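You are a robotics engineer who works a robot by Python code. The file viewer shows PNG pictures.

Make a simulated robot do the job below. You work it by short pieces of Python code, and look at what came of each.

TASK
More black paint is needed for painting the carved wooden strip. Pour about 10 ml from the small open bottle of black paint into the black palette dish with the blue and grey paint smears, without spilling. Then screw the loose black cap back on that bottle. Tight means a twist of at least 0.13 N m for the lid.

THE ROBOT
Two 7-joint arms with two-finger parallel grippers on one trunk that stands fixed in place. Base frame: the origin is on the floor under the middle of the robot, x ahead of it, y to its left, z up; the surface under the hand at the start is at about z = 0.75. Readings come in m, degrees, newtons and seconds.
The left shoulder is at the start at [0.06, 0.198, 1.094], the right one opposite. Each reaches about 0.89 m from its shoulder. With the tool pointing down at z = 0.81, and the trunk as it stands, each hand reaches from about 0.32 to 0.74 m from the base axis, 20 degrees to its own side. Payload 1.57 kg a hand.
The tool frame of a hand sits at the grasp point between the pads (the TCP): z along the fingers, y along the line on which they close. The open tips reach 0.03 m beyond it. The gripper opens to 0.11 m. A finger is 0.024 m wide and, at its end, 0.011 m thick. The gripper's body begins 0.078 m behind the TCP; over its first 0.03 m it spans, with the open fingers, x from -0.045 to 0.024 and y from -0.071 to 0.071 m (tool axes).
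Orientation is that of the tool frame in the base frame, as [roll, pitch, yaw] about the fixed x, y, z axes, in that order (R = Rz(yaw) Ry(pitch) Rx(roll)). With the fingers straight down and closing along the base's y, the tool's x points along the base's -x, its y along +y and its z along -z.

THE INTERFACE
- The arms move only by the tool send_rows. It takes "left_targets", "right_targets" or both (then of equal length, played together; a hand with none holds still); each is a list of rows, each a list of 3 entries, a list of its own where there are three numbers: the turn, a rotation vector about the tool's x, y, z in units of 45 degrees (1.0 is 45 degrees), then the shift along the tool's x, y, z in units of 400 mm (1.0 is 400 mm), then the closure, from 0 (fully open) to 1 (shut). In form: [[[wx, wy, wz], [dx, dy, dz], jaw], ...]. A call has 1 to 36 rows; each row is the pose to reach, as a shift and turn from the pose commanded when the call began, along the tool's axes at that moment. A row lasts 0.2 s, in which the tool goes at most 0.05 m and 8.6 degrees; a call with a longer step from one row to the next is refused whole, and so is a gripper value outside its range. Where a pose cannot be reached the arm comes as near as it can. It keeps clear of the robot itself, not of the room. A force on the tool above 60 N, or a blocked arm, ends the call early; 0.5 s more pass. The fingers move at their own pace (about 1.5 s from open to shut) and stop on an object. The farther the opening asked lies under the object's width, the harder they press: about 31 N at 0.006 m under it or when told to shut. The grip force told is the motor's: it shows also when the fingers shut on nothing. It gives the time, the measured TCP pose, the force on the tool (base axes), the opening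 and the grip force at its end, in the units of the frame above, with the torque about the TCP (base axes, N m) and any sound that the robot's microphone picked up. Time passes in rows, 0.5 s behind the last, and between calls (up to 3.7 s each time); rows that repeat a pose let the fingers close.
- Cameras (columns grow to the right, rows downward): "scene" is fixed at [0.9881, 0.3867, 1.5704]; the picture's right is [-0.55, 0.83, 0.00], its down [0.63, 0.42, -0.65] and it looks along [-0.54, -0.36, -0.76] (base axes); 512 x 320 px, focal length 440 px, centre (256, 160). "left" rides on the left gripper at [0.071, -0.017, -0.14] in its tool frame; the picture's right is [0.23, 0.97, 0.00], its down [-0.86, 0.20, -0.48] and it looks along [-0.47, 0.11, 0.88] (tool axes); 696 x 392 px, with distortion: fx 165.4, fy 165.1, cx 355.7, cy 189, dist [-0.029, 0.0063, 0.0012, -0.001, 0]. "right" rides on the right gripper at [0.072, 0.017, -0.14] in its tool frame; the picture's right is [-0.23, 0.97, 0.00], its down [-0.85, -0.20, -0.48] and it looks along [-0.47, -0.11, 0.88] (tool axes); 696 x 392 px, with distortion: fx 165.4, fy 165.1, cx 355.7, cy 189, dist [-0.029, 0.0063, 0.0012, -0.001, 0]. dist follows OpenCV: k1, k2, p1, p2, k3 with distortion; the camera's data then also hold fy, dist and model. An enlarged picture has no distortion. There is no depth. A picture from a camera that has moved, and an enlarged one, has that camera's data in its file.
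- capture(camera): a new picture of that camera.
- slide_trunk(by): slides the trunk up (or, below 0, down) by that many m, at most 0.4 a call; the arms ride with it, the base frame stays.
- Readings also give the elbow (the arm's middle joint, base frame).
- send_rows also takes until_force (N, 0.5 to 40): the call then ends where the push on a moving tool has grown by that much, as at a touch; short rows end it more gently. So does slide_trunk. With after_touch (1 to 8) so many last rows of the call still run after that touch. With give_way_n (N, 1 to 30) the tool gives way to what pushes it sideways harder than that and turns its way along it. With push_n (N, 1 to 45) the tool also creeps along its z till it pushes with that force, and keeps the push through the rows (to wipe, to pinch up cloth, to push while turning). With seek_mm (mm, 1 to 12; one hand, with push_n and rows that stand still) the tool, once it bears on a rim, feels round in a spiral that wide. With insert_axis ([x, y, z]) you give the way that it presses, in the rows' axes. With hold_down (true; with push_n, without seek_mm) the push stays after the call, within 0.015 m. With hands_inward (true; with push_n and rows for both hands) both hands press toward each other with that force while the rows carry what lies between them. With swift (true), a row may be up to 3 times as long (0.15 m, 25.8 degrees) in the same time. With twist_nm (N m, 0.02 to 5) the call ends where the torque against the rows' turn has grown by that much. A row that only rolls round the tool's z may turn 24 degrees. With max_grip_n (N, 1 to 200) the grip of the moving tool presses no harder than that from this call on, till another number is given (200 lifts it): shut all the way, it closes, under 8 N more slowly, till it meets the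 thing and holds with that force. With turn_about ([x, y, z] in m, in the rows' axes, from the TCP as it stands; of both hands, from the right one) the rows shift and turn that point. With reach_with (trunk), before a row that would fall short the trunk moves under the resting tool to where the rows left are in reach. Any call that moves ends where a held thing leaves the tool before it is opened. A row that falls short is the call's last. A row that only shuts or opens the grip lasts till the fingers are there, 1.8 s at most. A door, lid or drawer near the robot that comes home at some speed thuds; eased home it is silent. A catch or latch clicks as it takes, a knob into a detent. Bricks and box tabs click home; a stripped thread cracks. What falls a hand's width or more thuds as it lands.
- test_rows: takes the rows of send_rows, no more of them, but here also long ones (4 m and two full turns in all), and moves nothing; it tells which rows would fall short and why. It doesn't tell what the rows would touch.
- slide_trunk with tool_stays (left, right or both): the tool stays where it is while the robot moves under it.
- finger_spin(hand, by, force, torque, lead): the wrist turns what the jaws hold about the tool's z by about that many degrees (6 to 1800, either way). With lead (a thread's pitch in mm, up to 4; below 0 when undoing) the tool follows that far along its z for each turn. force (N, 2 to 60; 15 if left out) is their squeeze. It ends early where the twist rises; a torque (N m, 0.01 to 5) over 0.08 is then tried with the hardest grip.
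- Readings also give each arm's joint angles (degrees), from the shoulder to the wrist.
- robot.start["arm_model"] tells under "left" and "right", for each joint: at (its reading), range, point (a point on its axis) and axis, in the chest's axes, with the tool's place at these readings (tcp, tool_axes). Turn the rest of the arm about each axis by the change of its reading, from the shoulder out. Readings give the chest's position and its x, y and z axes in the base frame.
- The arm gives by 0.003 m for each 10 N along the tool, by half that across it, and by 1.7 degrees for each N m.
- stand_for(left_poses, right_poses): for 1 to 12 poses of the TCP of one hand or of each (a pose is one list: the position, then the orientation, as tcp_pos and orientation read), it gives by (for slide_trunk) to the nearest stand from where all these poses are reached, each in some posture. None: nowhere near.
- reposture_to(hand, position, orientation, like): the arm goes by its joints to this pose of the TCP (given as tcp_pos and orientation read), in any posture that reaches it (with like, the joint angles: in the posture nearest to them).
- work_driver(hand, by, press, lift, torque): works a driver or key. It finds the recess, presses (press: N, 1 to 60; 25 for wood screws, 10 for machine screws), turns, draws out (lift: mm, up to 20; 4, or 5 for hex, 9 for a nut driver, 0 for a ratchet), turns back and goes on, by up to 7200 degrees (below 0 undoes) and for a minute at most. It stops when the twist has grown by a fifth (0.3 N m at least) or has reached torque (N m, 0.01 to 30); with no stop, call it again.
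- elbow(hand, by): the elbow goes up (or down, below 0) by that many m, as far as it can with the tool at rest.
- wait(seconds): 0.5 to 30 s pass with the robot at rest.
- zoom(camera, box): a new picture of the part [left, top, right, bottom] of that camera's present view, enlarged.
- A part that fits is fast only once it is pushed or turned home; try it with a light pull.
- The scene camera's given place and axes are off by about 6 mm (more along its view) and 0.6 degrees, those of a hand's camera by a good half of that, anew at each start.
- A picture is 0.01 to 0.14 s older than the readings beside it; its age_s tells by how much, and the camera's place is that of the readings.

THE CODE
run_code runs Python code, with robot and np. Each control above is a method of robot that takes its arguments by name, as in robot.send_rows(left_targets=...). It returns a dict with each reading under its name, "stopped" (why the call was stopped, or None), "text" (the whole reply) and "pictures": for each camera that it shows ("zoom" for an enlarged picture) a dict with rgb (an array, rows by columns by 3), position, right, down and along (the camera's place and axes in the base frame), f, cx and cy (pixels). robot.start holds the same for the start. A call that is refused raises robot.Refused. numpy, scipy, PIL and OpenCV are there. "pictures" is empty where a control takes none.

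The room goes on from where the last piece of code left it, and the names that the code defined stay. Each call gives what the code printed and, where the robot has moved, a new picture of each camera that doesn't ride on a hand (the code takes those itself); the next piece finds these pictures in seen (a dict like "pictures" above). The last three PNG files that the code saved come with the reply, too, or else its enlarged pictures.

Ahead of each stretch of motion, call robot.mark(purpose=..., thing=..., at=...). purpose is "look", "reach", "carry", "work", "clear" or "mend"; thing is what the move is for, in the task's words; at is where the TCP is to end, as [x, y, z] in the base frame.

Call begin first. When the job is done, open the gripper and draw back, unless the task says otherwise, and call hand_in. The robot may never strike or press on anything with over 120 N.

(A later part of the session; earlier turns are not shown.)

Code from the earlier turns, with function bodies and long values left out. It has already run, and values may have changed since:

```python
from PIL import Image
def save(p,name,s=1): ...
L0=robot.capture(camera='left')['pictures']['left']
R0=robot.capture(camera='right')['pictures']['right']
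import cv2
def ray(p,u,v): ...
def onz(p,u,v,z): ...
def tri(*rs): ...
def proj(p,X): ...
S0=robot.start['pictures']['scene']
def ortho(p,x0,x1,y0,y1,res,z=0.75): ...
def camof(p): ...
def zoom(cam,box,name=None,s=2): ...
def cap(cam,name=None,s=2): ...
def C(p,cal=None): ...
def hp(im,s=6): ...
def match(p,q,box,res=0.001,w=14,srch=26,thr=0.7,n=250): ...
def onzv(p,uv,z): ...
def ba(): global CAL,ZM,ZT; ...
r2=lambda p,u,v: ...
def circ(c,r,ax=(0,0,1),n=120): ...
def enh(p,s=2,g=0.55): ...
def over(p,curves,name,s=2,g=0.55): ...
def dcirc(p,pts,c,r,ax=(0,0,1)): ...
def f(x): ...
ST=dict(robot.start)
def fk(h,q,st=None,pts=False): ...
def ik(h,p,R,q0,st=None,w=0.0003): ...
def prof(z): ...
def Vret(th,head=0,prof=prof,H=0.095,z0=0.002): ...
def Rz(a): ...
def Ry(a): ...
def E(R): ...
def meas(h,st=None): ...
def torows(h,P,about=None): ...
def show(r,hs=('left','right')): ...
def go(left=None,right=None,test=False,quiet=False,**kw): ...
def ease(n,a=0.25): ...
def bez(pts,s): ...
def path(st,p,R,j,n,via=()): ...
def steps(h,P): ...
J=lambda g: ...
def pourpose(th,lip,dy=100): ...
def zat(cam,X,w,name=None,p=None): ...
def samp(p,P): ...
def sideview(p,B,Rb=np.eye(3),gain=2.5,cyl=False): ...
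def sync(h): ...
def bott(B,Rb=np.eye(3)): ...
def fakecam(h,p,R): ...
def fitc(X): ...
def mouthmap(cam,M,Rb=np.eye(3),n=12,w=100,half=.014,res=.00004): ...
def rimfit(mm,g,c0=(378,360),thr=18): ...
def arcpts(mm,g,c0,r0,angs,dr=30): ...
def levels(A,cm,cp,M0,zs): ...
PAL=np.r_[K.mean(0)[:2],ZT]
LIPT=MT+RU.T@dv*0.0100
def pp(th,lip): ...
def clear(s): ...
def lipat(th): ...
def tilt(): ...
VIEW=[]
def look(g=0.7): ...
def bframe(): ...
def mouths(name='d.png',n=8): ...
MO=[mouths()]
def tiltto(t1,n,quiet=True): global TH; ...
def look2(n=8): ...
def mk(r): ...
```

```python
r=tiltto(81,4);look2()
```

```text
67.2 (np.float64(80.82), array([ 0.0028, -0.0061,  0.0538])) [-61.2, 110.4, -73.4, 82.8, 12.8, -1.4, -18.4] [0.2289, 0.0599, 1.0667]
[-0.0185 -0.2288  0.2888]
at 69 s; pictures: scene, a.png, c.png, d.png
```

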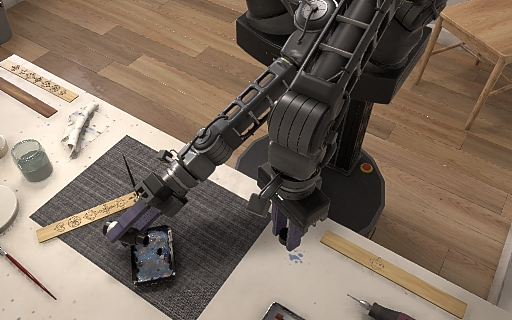

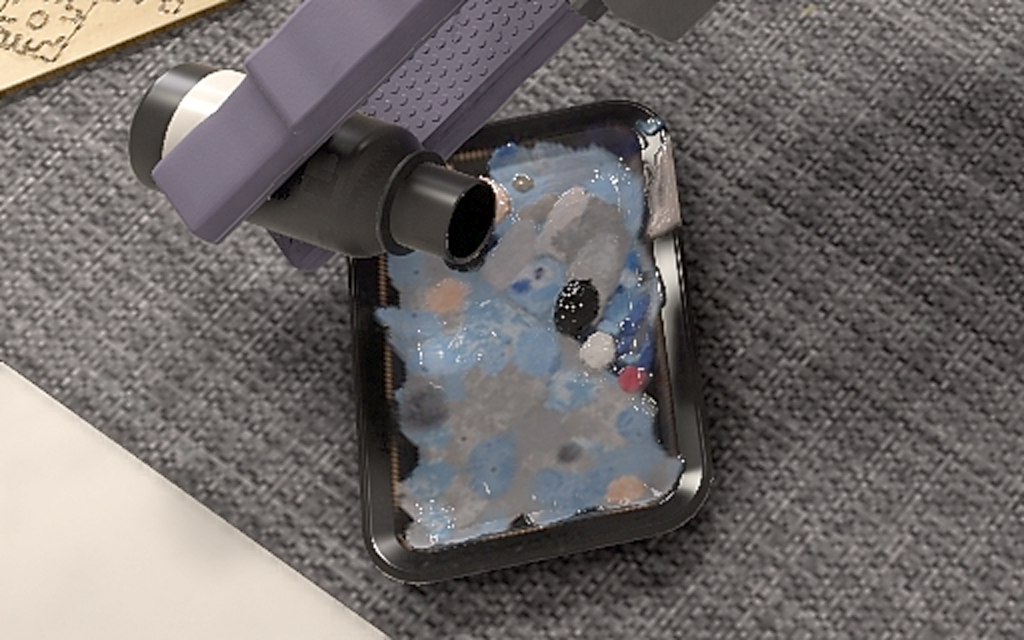

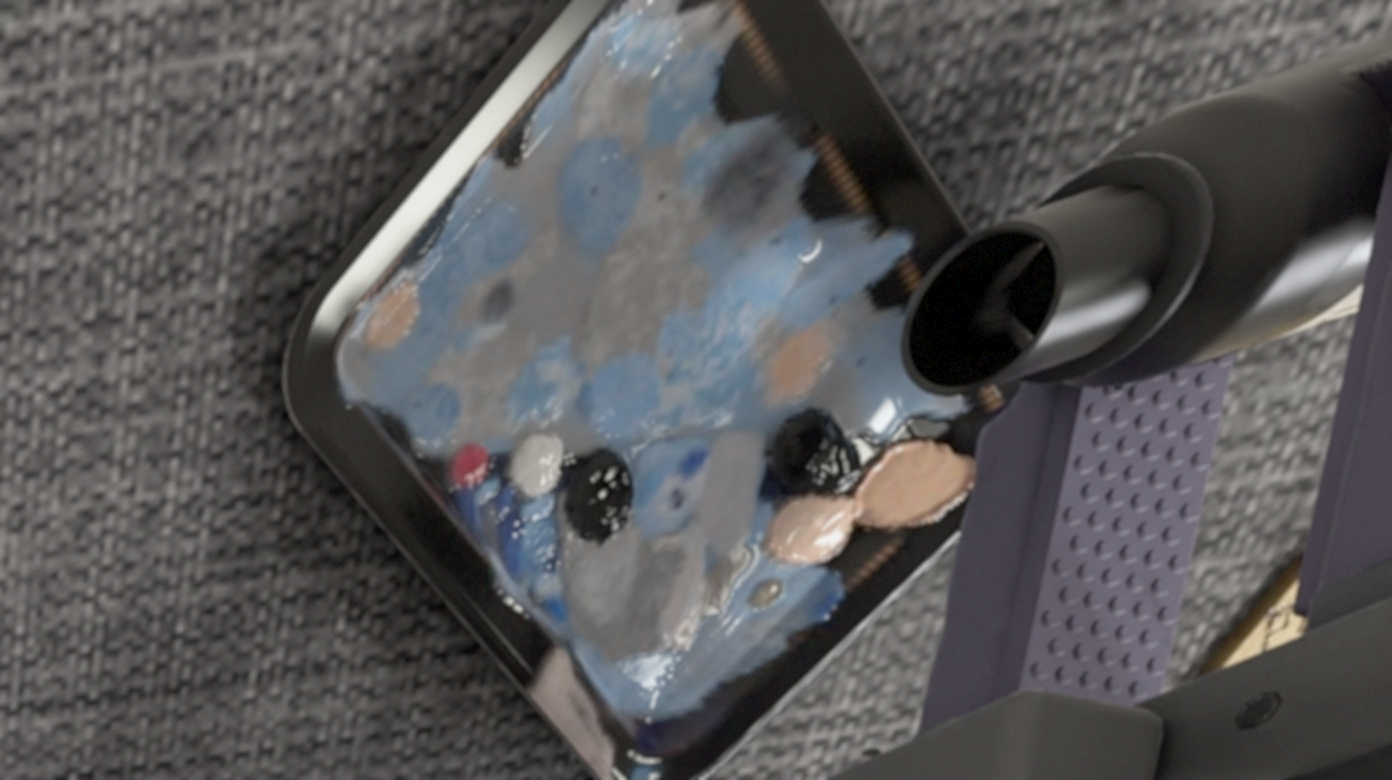

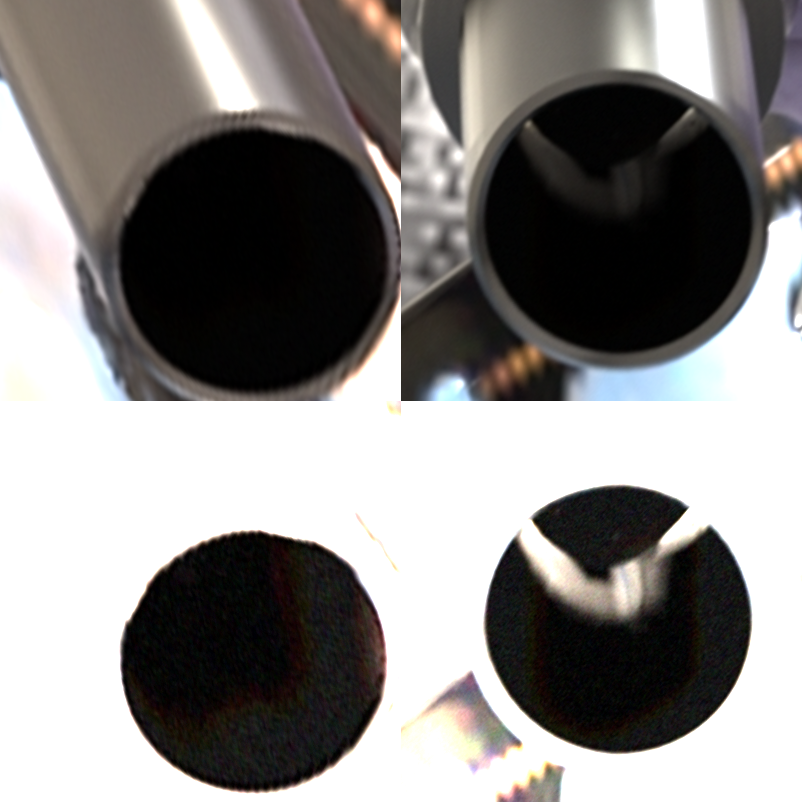

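```python
print([round(Vret(80.8,-.0025,mk(r),z0=.002),1) for r in(.0145,.0155,.016,.0163)])
go(right=[pp(t,lipat(t)) for t in range(82,95)],test=True)
r=tiltto(83.5,4);look2()
```

```text
[np.float64(18.0), np.float64(20.9), np.float64(22.4), np.float64(23.3)]
every row is in reach
74.0 (np.float64(83.42), array([ 0.0017, -0.0077,  0.0542])) [-61.8, 112.5, -74.9, 82.1, 12.9, 0.3, -18.3] [0.2239, 0.0631, 1.054]
[-0.0201 -0.241   0.2789]
at 76 s; pictures: scene, a.png, c.png, d.png
```

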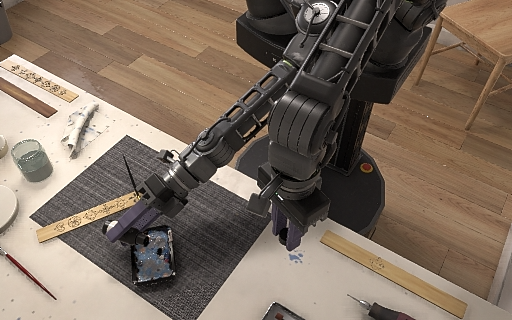

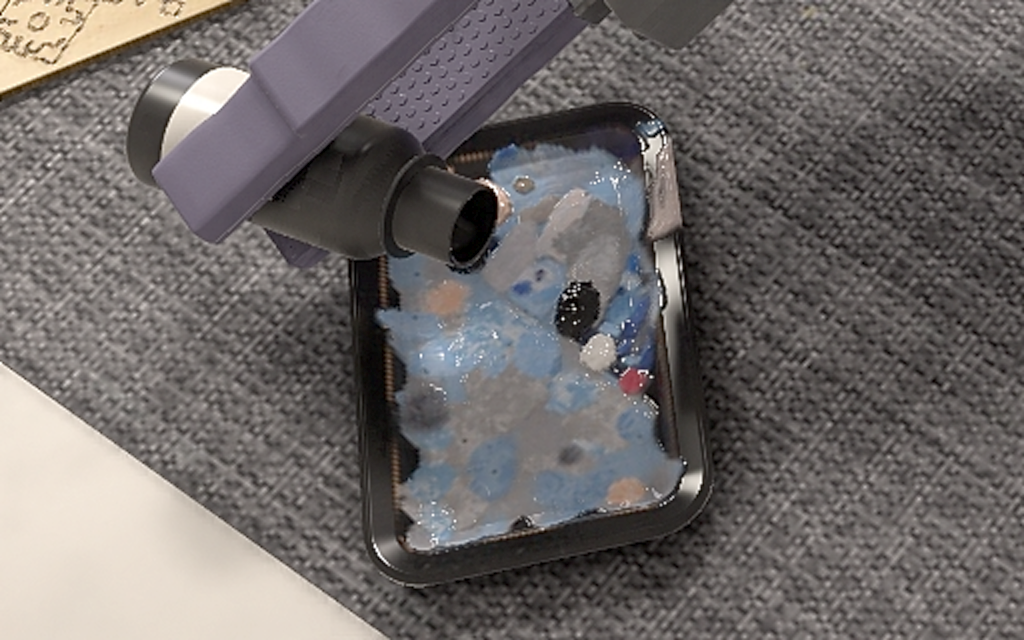

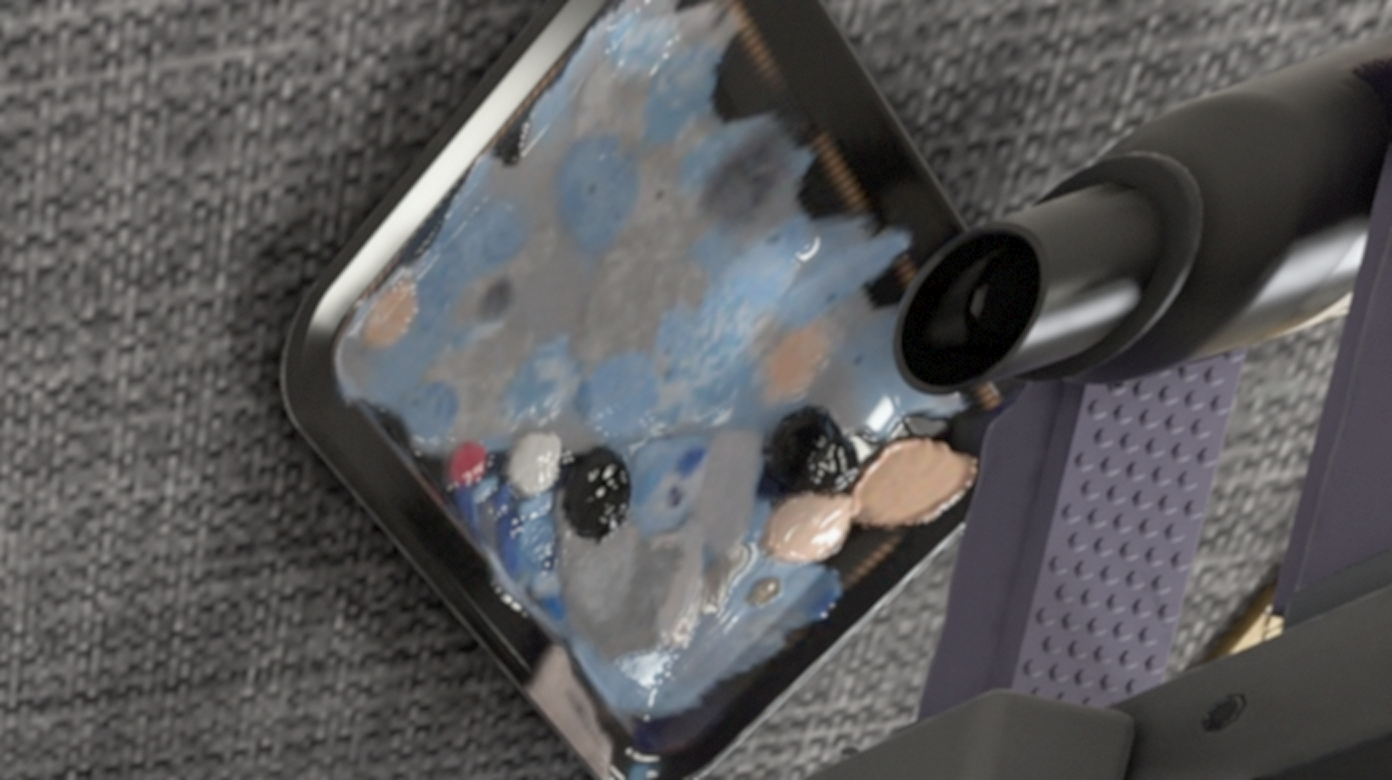

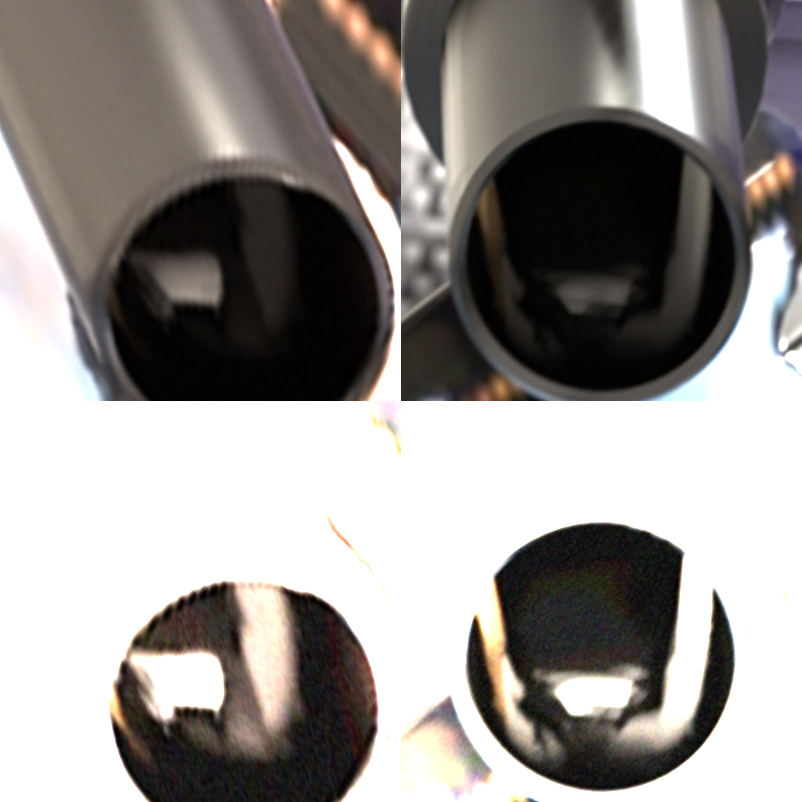

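```python
def cm_(p):
    M=np.c_[p['right'],p['down'],p['along']];U,_,Vt=np.linalg.svd(M);return U@Vt
HE={}
for h,p in(('left',L0),('right',R0)):
    a,Rr=meas(h,robot.start);HE[h]=(Rr.T@(p['position']-a),Rr.T@cm_(p))
def toolfrom(p):
    t,Rc=HE[p['cam']];R=cm_(p)@Rc.T;return p['position']-R@t,R
def refresh():
    for h in('left','right'):
        p,R=toolfrom(cap(h));ST[h+'_tcp_pos']=p;ST[h+'_orientation']=E(R)
refresh();print(tilt(),meas('left')[0])
rr=zoom('right',[240,115,470,245]);M,F=bframe();over(rr,bott(M-.095*F[:,2],F),'a.png')
ss=zat('scene',M-.03*F[:,2],90,p=S0);over(ss,bott(M-.095*F[:,2],F),'b.png');MO.append(mouths())
```

```text
(np.float64(83.44), array([ 0.0007, -0.0083,  0.0534])) [0.6305 0.2272 0.9492]
at 82 s; pictures: a.png, b.png, d.png
```

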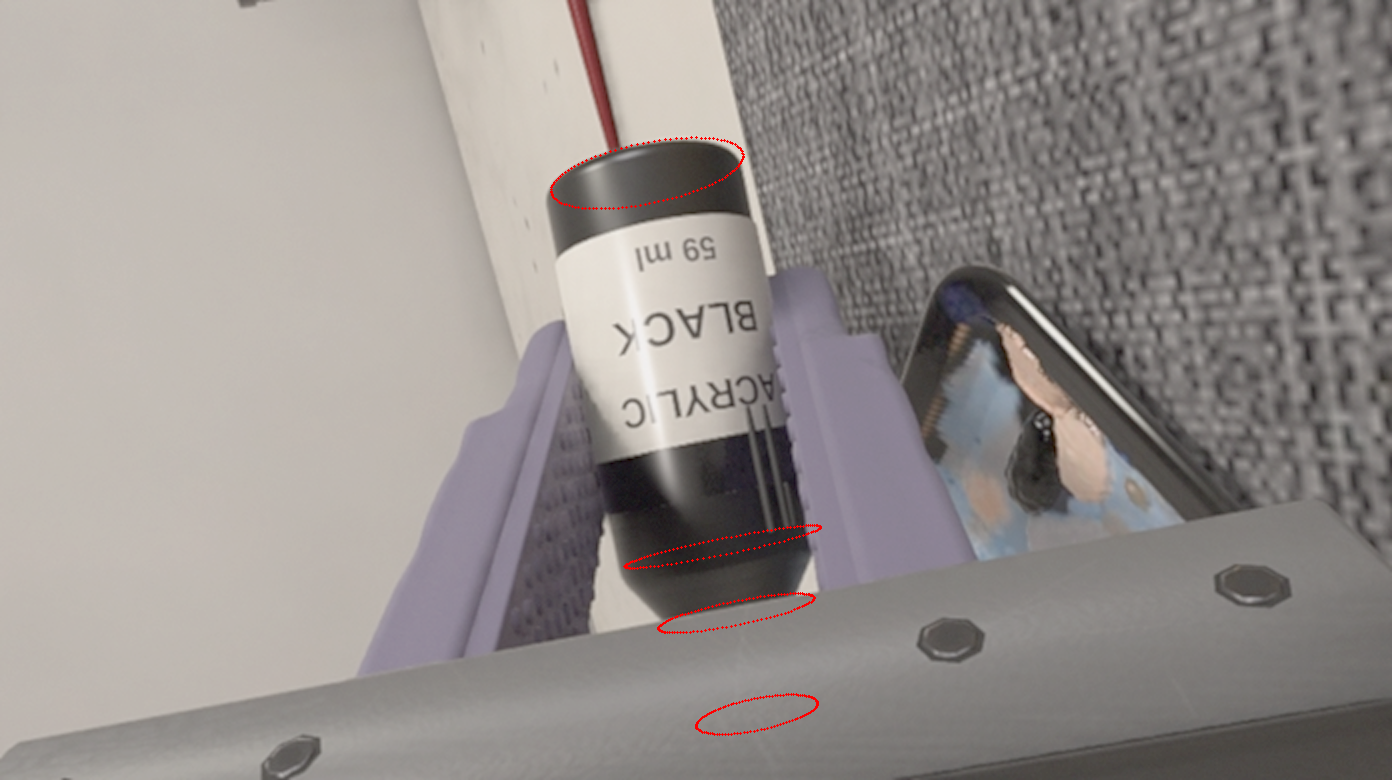

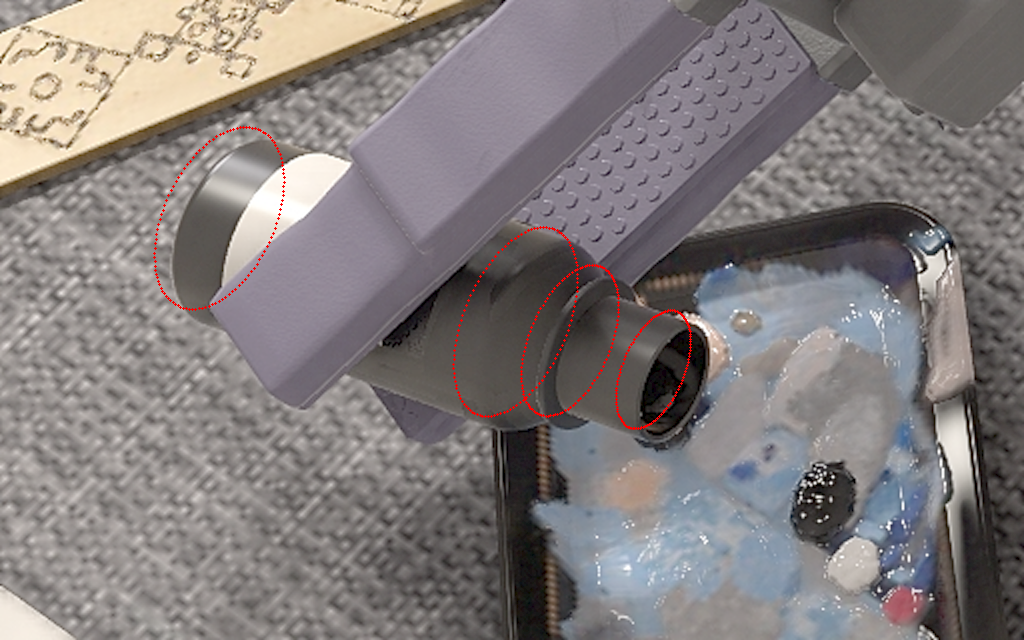

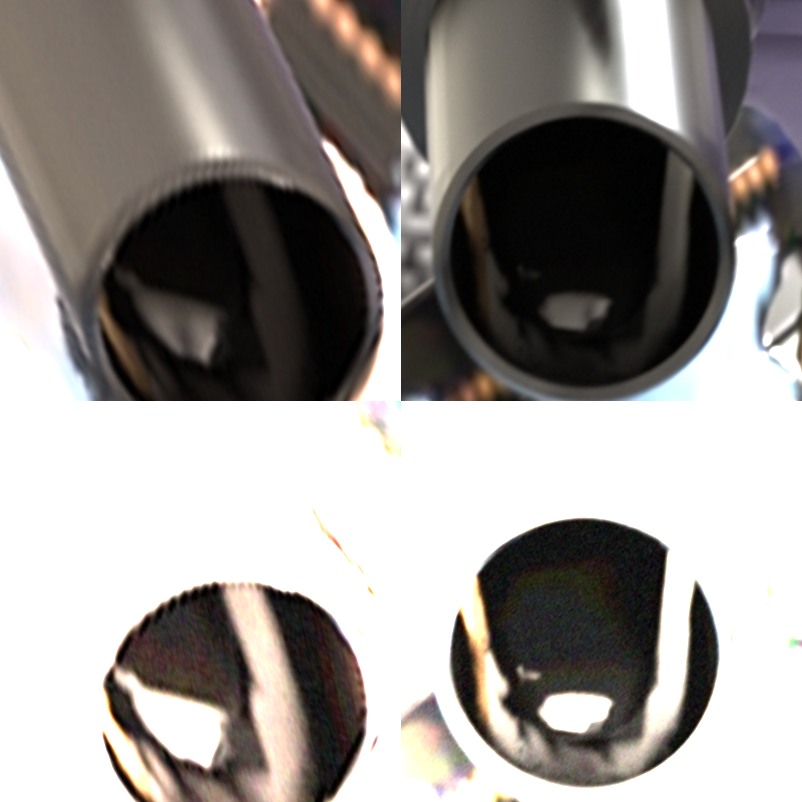

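```python
PB=[90,208,210,283]
FR=[]
def film(n=6,name='e.png'):
    fs=[]
    for i in range(n):
        fs.append(zoom('scene',PB))
    FR.append(fs)
    ims=[enh(f,1,.7) for f in fs];Image.fromarray(np.vstack([np.hstack(ims[i:i+3]) for i in range(0,n,3)])).save(name)
REF=zoom('scene',PB)
r=tiltto(86,5);film();look2(4)
```

```text
86.6 (np.float64(85.74), array([ 0.0007, -0.0081,  0.0511])) [-62.5, 115.1, -76.7, 81.6, 13.5, 1.6, -17.6] [0.22, 0.064, 1.0419]
[-0.0207 -0.2552  0.2691]
at 89 s; pictures: scene, a.png, c.png, d.png
```

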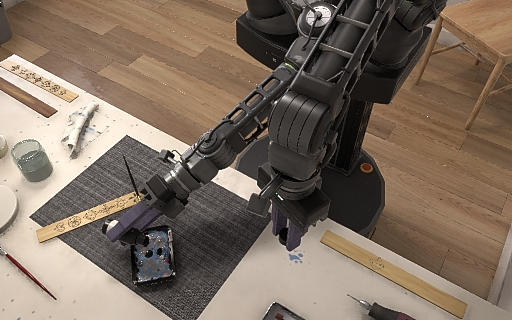

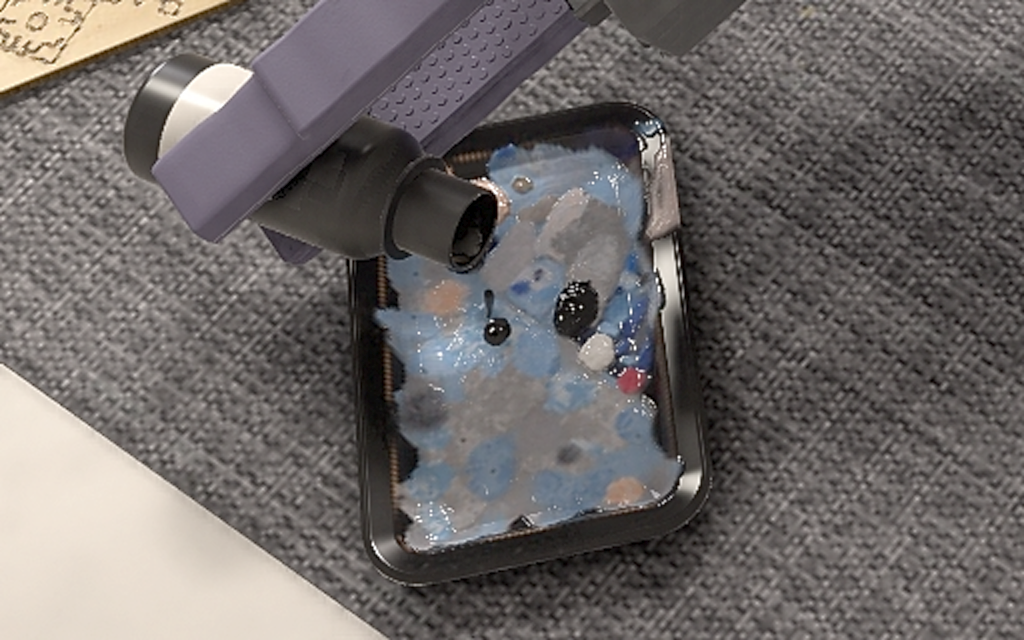

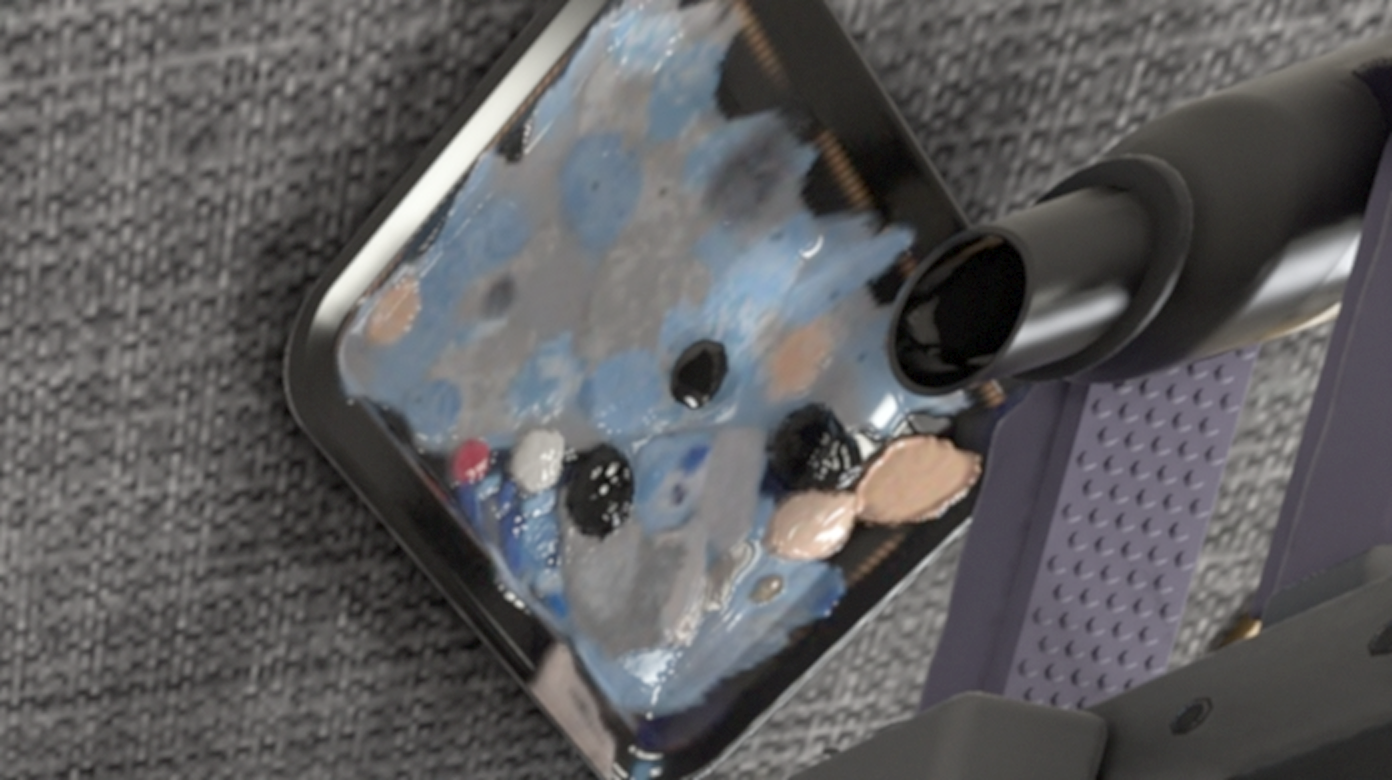

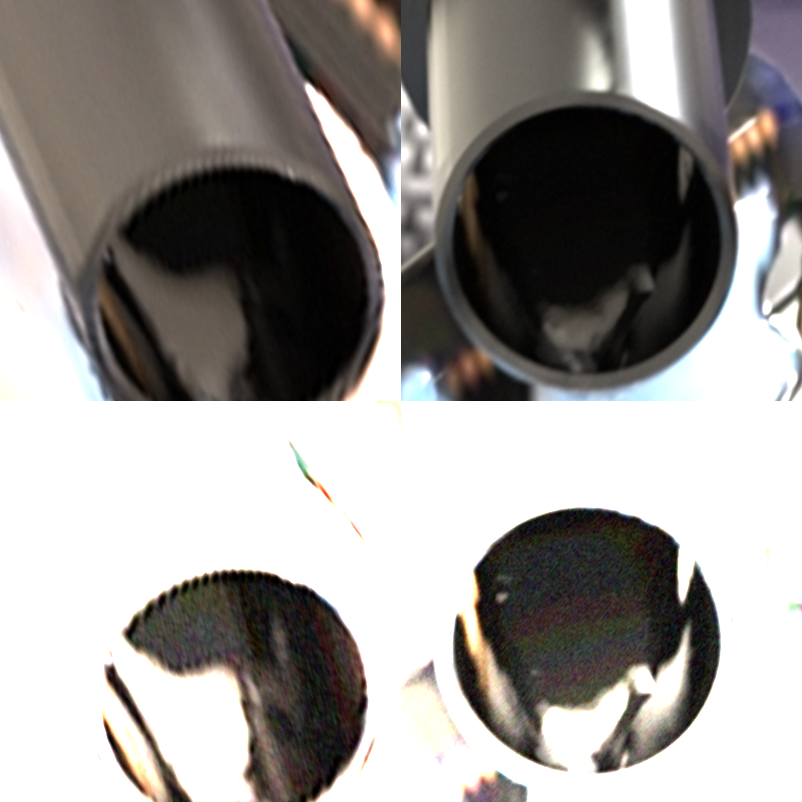

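```python
ZF=0.7548
def orth(p):return ortho(C(p),.645,.81,-.10,.06,.0002,ZF)[0]
OREF=orth(REF)
def area(p):
    o=orth(p).astype('float32');ratio=(cv2.GaussianBlur(o[...,2],(0,0),1.5)+3)/(cv2.GaussianBlur(OREF[...,2].astype('float32'),(0,0),1.5)+3)
    m=(ratio<.55).astype('uint8');m=cv2.morphologyEx(m,cv2.MORPH_CLOSE,np.ones((7,7),'uint8'))
    from scipy.ndimage import binary_fill_holes
    m=cv2.morphologyEx(binary_fill_holes(m).astype('uint8'),cv2.MORPH_OPEN,cv2.getStructuringElement(cv2.MORPH_ELLIPSE,(21,21)))
    n,lab,st,ce=cv2.connectedComponentsWithStats(m)
    if n<2:return 0
    i=1+st[1:,4].argmax();return round(st[i,4]*0.0004,2),(round(.81-ce[i,1]*.0002,4),round(.06-ce[i,0]*.0002,4))
print([area(f) for f in FR[-1]])
ims=[enh(f,1,.7) for f in FR[-1]];Image.fromarray(np.vstack([np.hstack(ims[i:i+3]) for i in range(0,6,3)])).save('a.png')
film(6,'e.png');print([area(f) for f in FR[-1]])
sp=zat('scene',PAL+[0,-.005,.02],50,'b.png',p=S0)
```

```text
[0, 0, 0, 0, (np.float64(0.25), (np.float64(0.728), np.float64(-0.0306))), 0]
[(np.float64(5.65), (np.float64(0.7298), np.float64(-0.0308))), (np.float64(5.79), (np.float64(0.7298), np.float64(-0.0311))), (np.float64(5.81), (np.float64(0.7298), np.float64(-0.0311))), (np.float64(5.8), (np.float64(0.7298), np.float64(-0.0311))), (np.float64(5.78), (np.float64(0.7298), np.float64(-0.031))), (np.float64(5.77), (np.float64(0.7299), np.float64(-0.031)))]
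at 93 s; pictures: a.png, e.png, b.png
```

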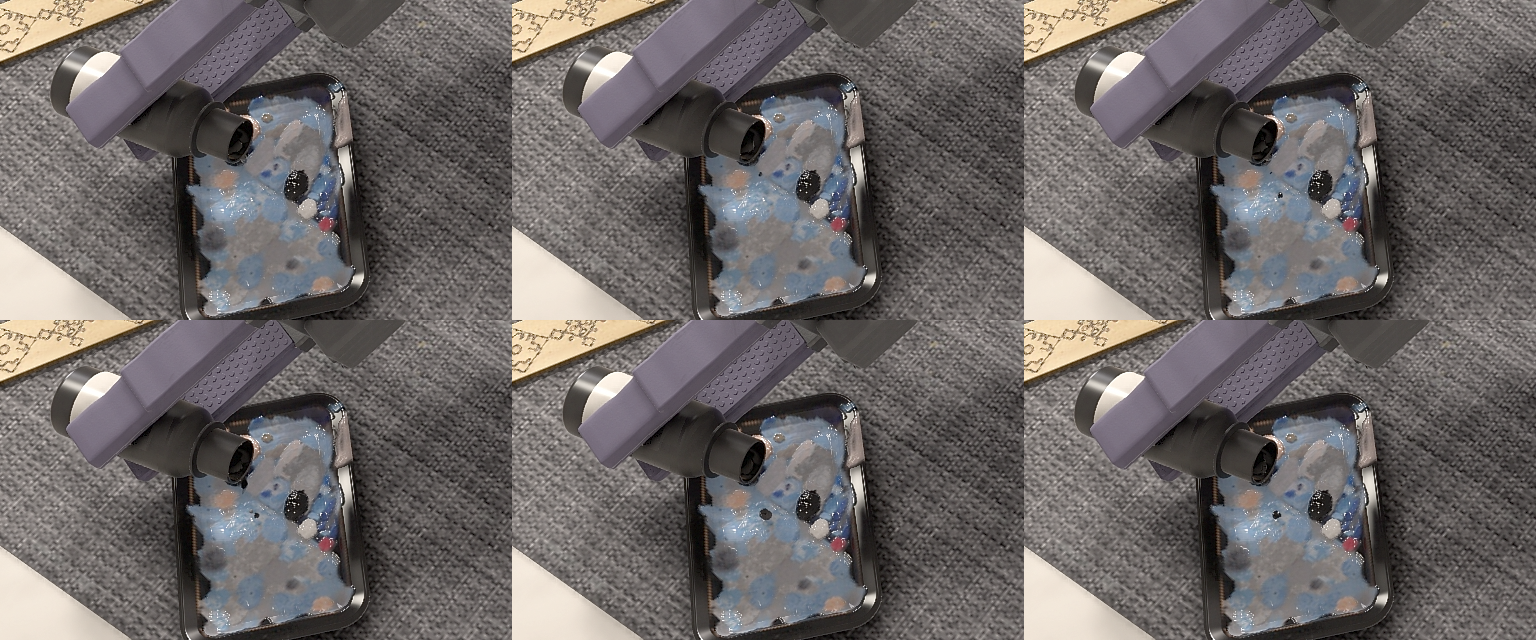

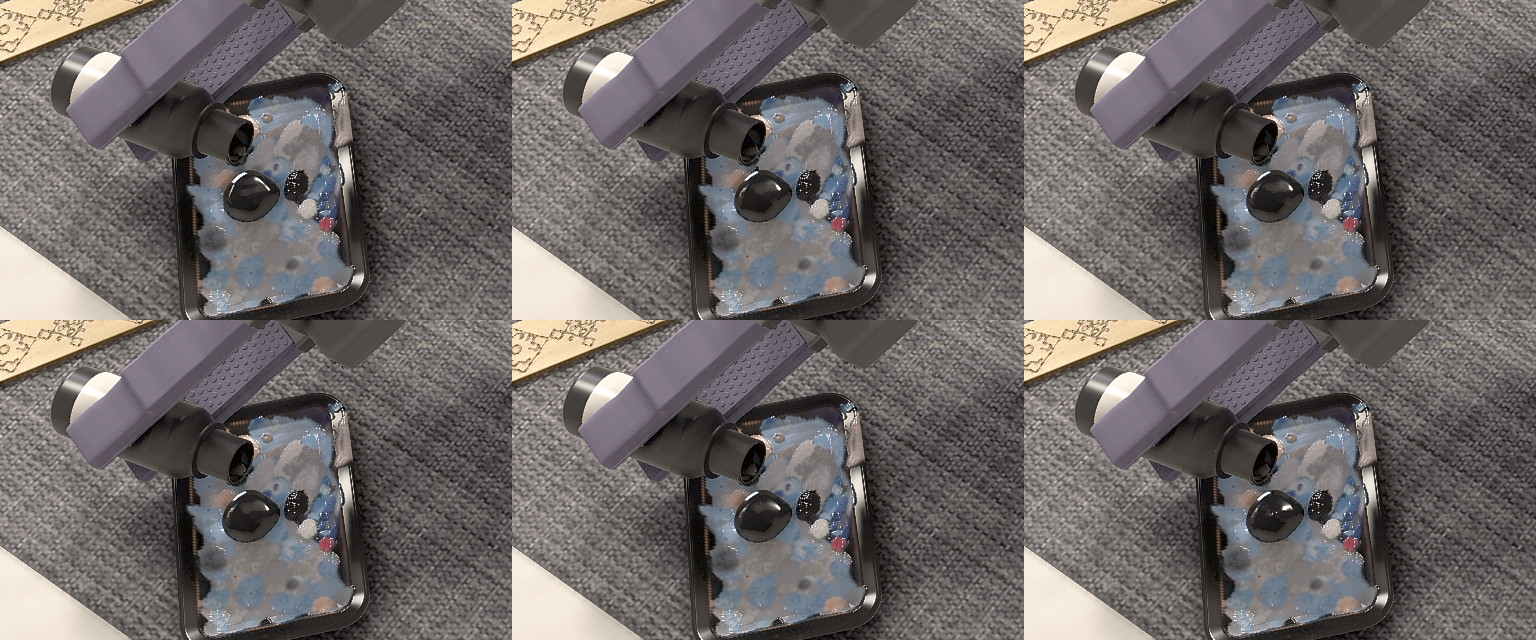

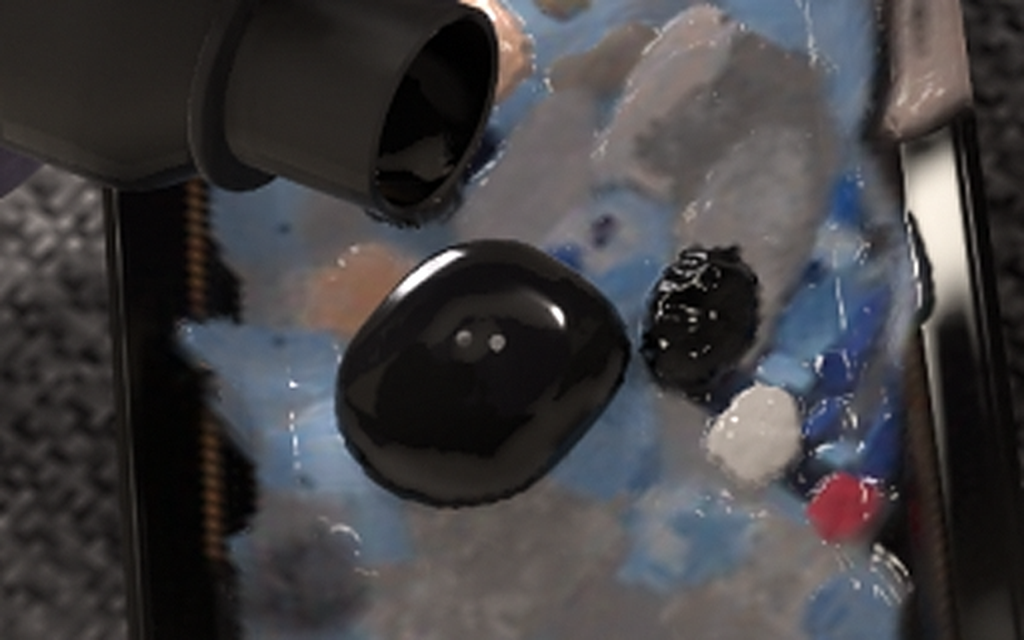

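```python
refresh();print(tilt())
sp=zat('scene',PAL+[0,-.005,.02],60,p=S0);lp=zat('left',PAL+[0,-.01,.005],90);rp=zoom('right',[370,150,470,206])
for x,nm in((sp,'a.png'),(lp,'b.png'),(rp,'c.png')):Image.fromarray(enh(x,2,.6)).save(nm)
print(area(zoom('scene',PB)))
```

```text
(np.float64(85.93), array([ 0.0011, -0.0091,  0.0522]))
(np.float64(8.41), (np.float64(0.7297), np.float64(-0.0304)))
at 99 s; pictures: a.png, b.png, c.png
```

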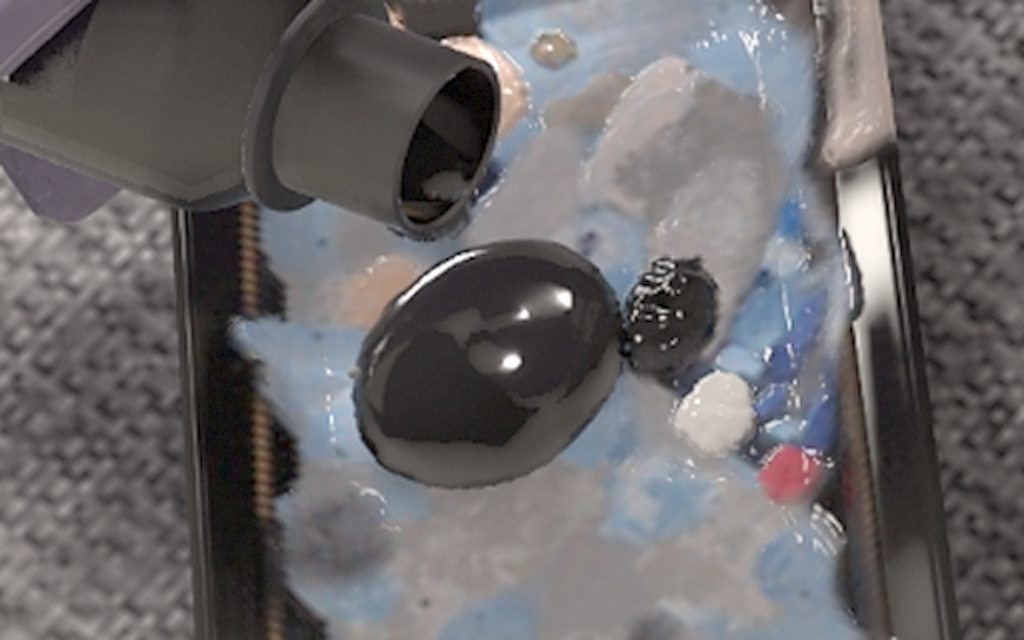

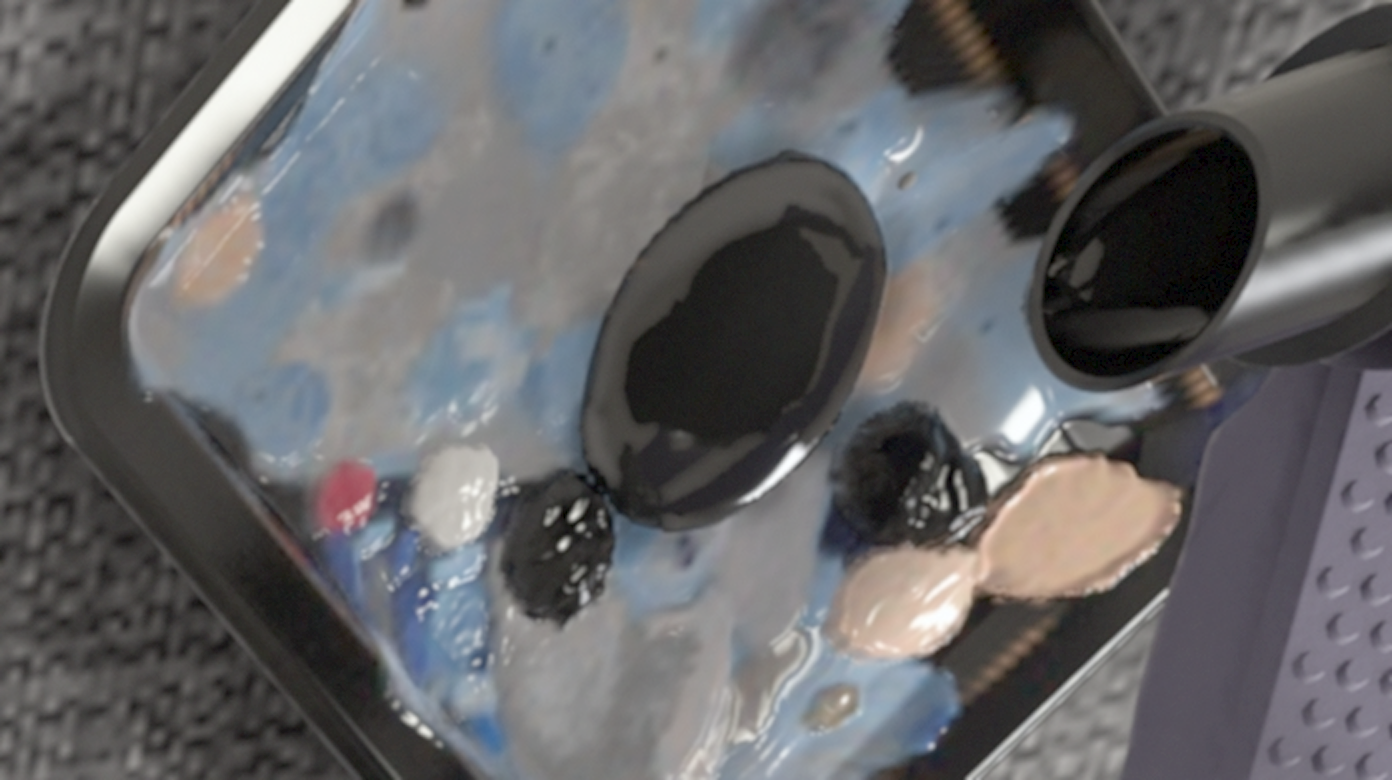

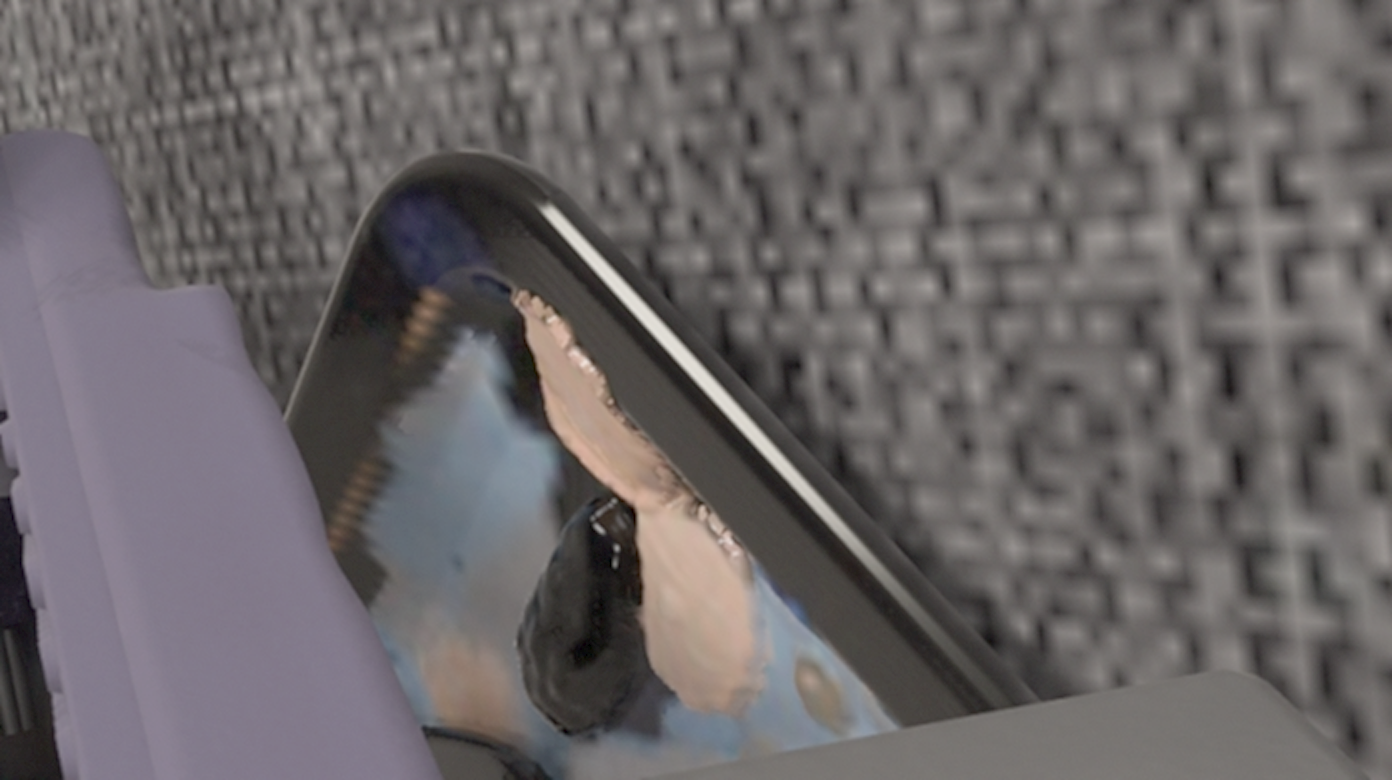

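```python
AR=[]
def ar():
    z=zoom('scene',PB);a=area(z);AR.append((z,a));return a
print(ar());MO.append(mouths('f.png',n=1))
r=tiltto(89.2,6);print(ST['t'],tilt(),ST['right_joint angles']);film();print([area(f) for f in FR[-1]])
refresh();print(tilt());MO.append(mouths(n=1))
```

```text
(np.float64(8.89), (np.float64(0.7299), np.float64(-0.0303)))
104.6 (np.float64(89.35), array([ 0.0036, -0.0062,  0.0489])) [-63.1, 118.0, -78.9, 80.0, 13.4, 4.6, -17.2]
[(np.float64(10.65), (np.float64(0.7303), np.float64(-0.0307))), (np.float64(10.58), (np.float64(0.7304), np.float64(-0.0308))), (np.float64(10.72), (np.float64(0.7304), np.float64(-0.0309))), (np.float64(10.83), (np.float64(0.7305), np.float64(-0.0309))), (np.float64(10.94), (np.float64(0.7305), np.float64(-0.0309))), (np.float64(10.89), (np.float64(0.7305), np.float64(-0.031)))]
(np.float64(89.33), array([ 0.0018, -0.0078,  0.0491]))
at 106 s; pictures: scene, f.png, e.png, d.png
```

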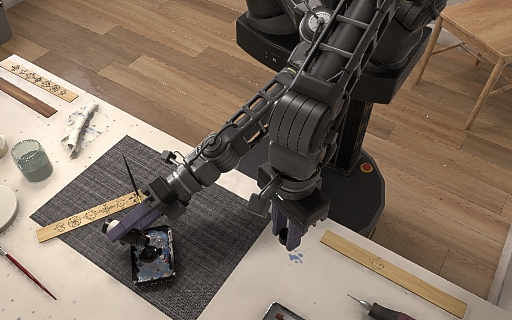

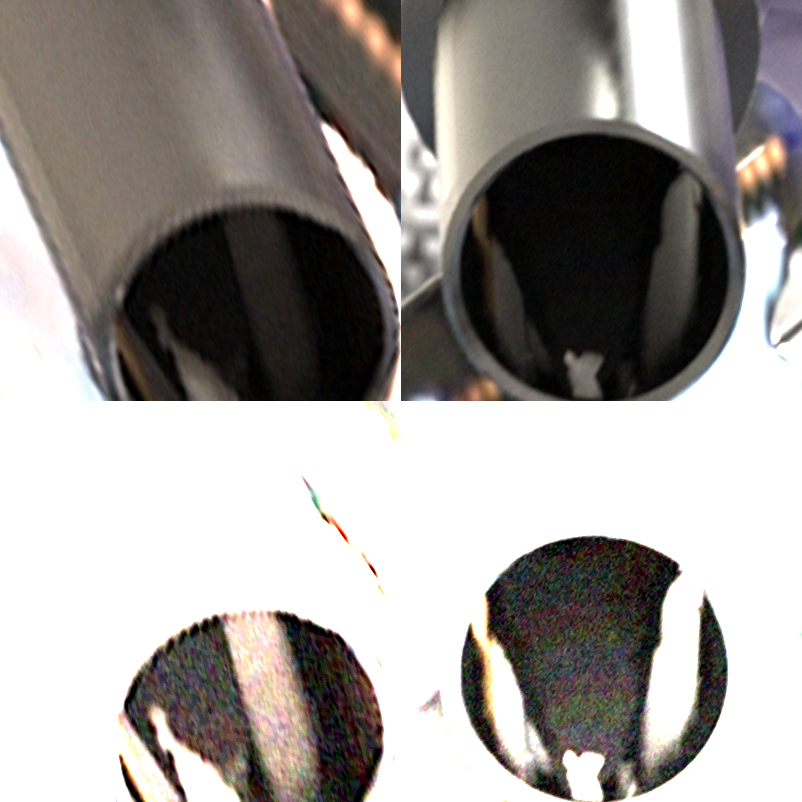

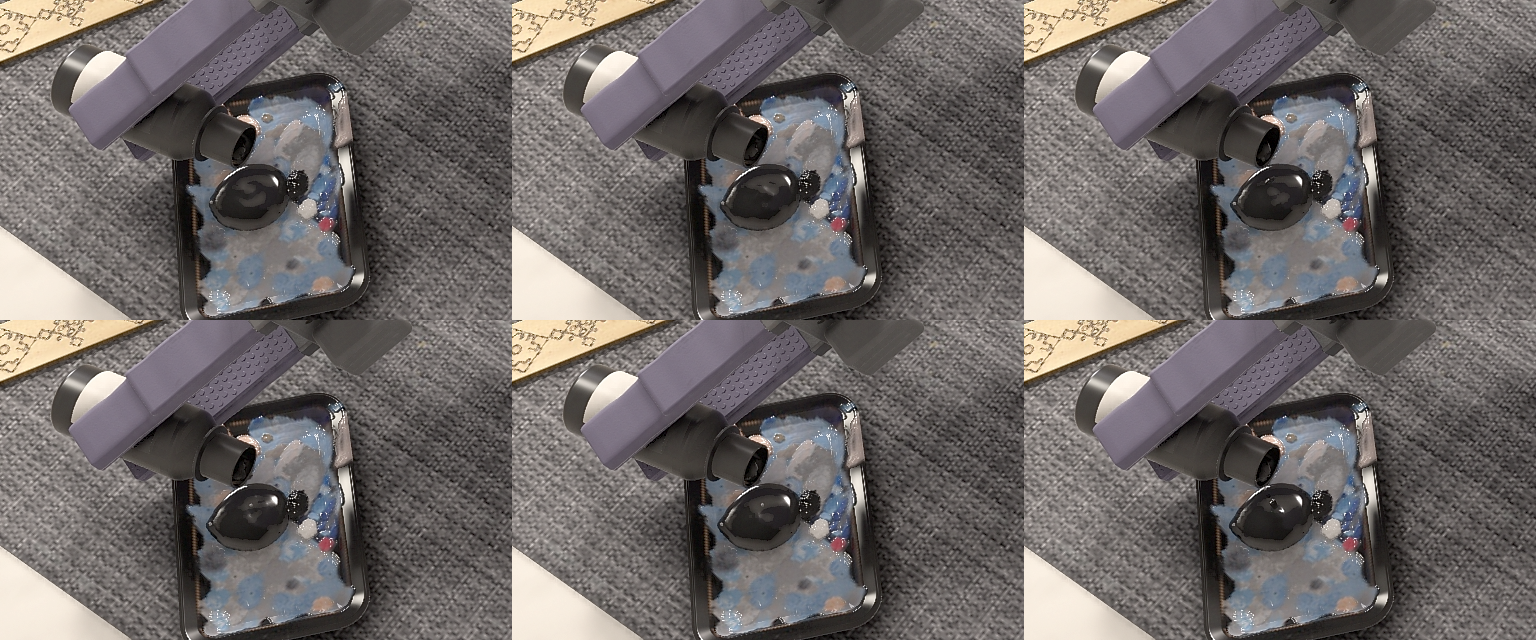

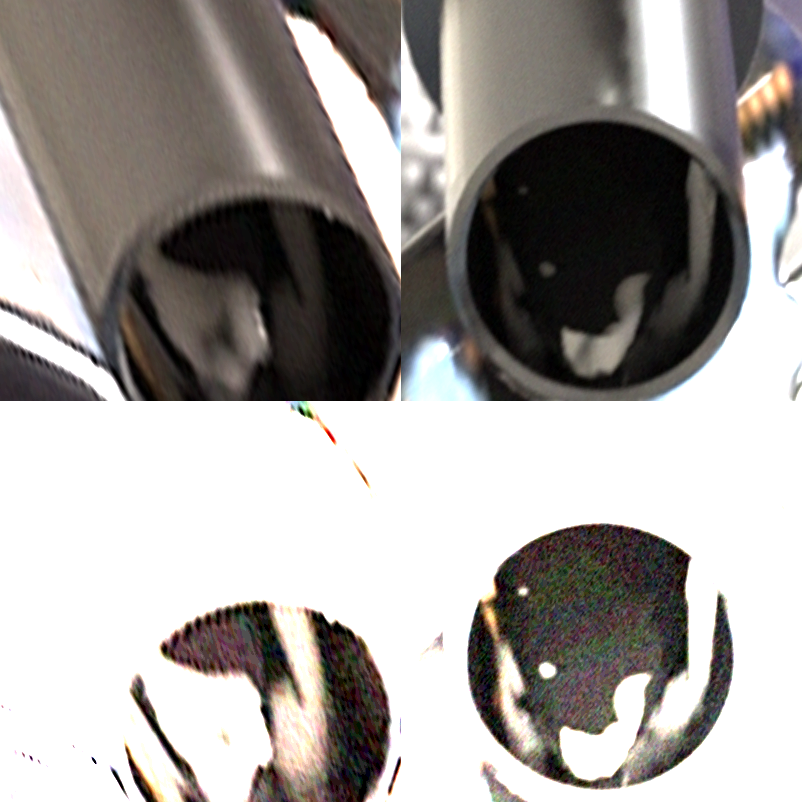

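```python
print(ar());refresh();print(tilt())
sp=zat('scene',PAL+[0,-.005,.02],70,p=S0);lp=zat('left',PAL+[0,-.01,.015],100)
for x,nm in((sp,'a.png'),(lp,'b.png')):Image.fromarray(enh(x,2,.6)).save(nm)
film(9);print([area(f) for f in FR[-1]])
```

```text
(np.float64(17.49), (np.float64(0.7312), np.float64(-0.0319)))
(np.float64(89.33), array([ 0.0018, -0.0078,  0.0491]))
[(np.float64(18.29), (np.float64(0.7306), np.float64(-0.0322))), (np.float64(18.48), (np.float64(0.7308), np.float64(-0.0321))), (np.float64(18.39), (np.float64(0.7307), np.float64(-0.032))), (np.float64(18.55), (np.float64(0.731), np.float64(-0.0321))), (np.float64(18.56), (np.float64(0.7309), np.float64(-0.032))), (np.float64(18.7), (np.float64(0.7309), np.float64(-0.032))), (np.float64(18.68), (np.float64(0.731), np.float64(-0.0318))), (np.float64(18.63), (np.float64(0.7309), np.float64(-0.032))), (np.float64(18.67), (np.float64(0.731), np.float64(-0.0319)))]
at 111 s; pictures: a.png, b.png, e.png
```

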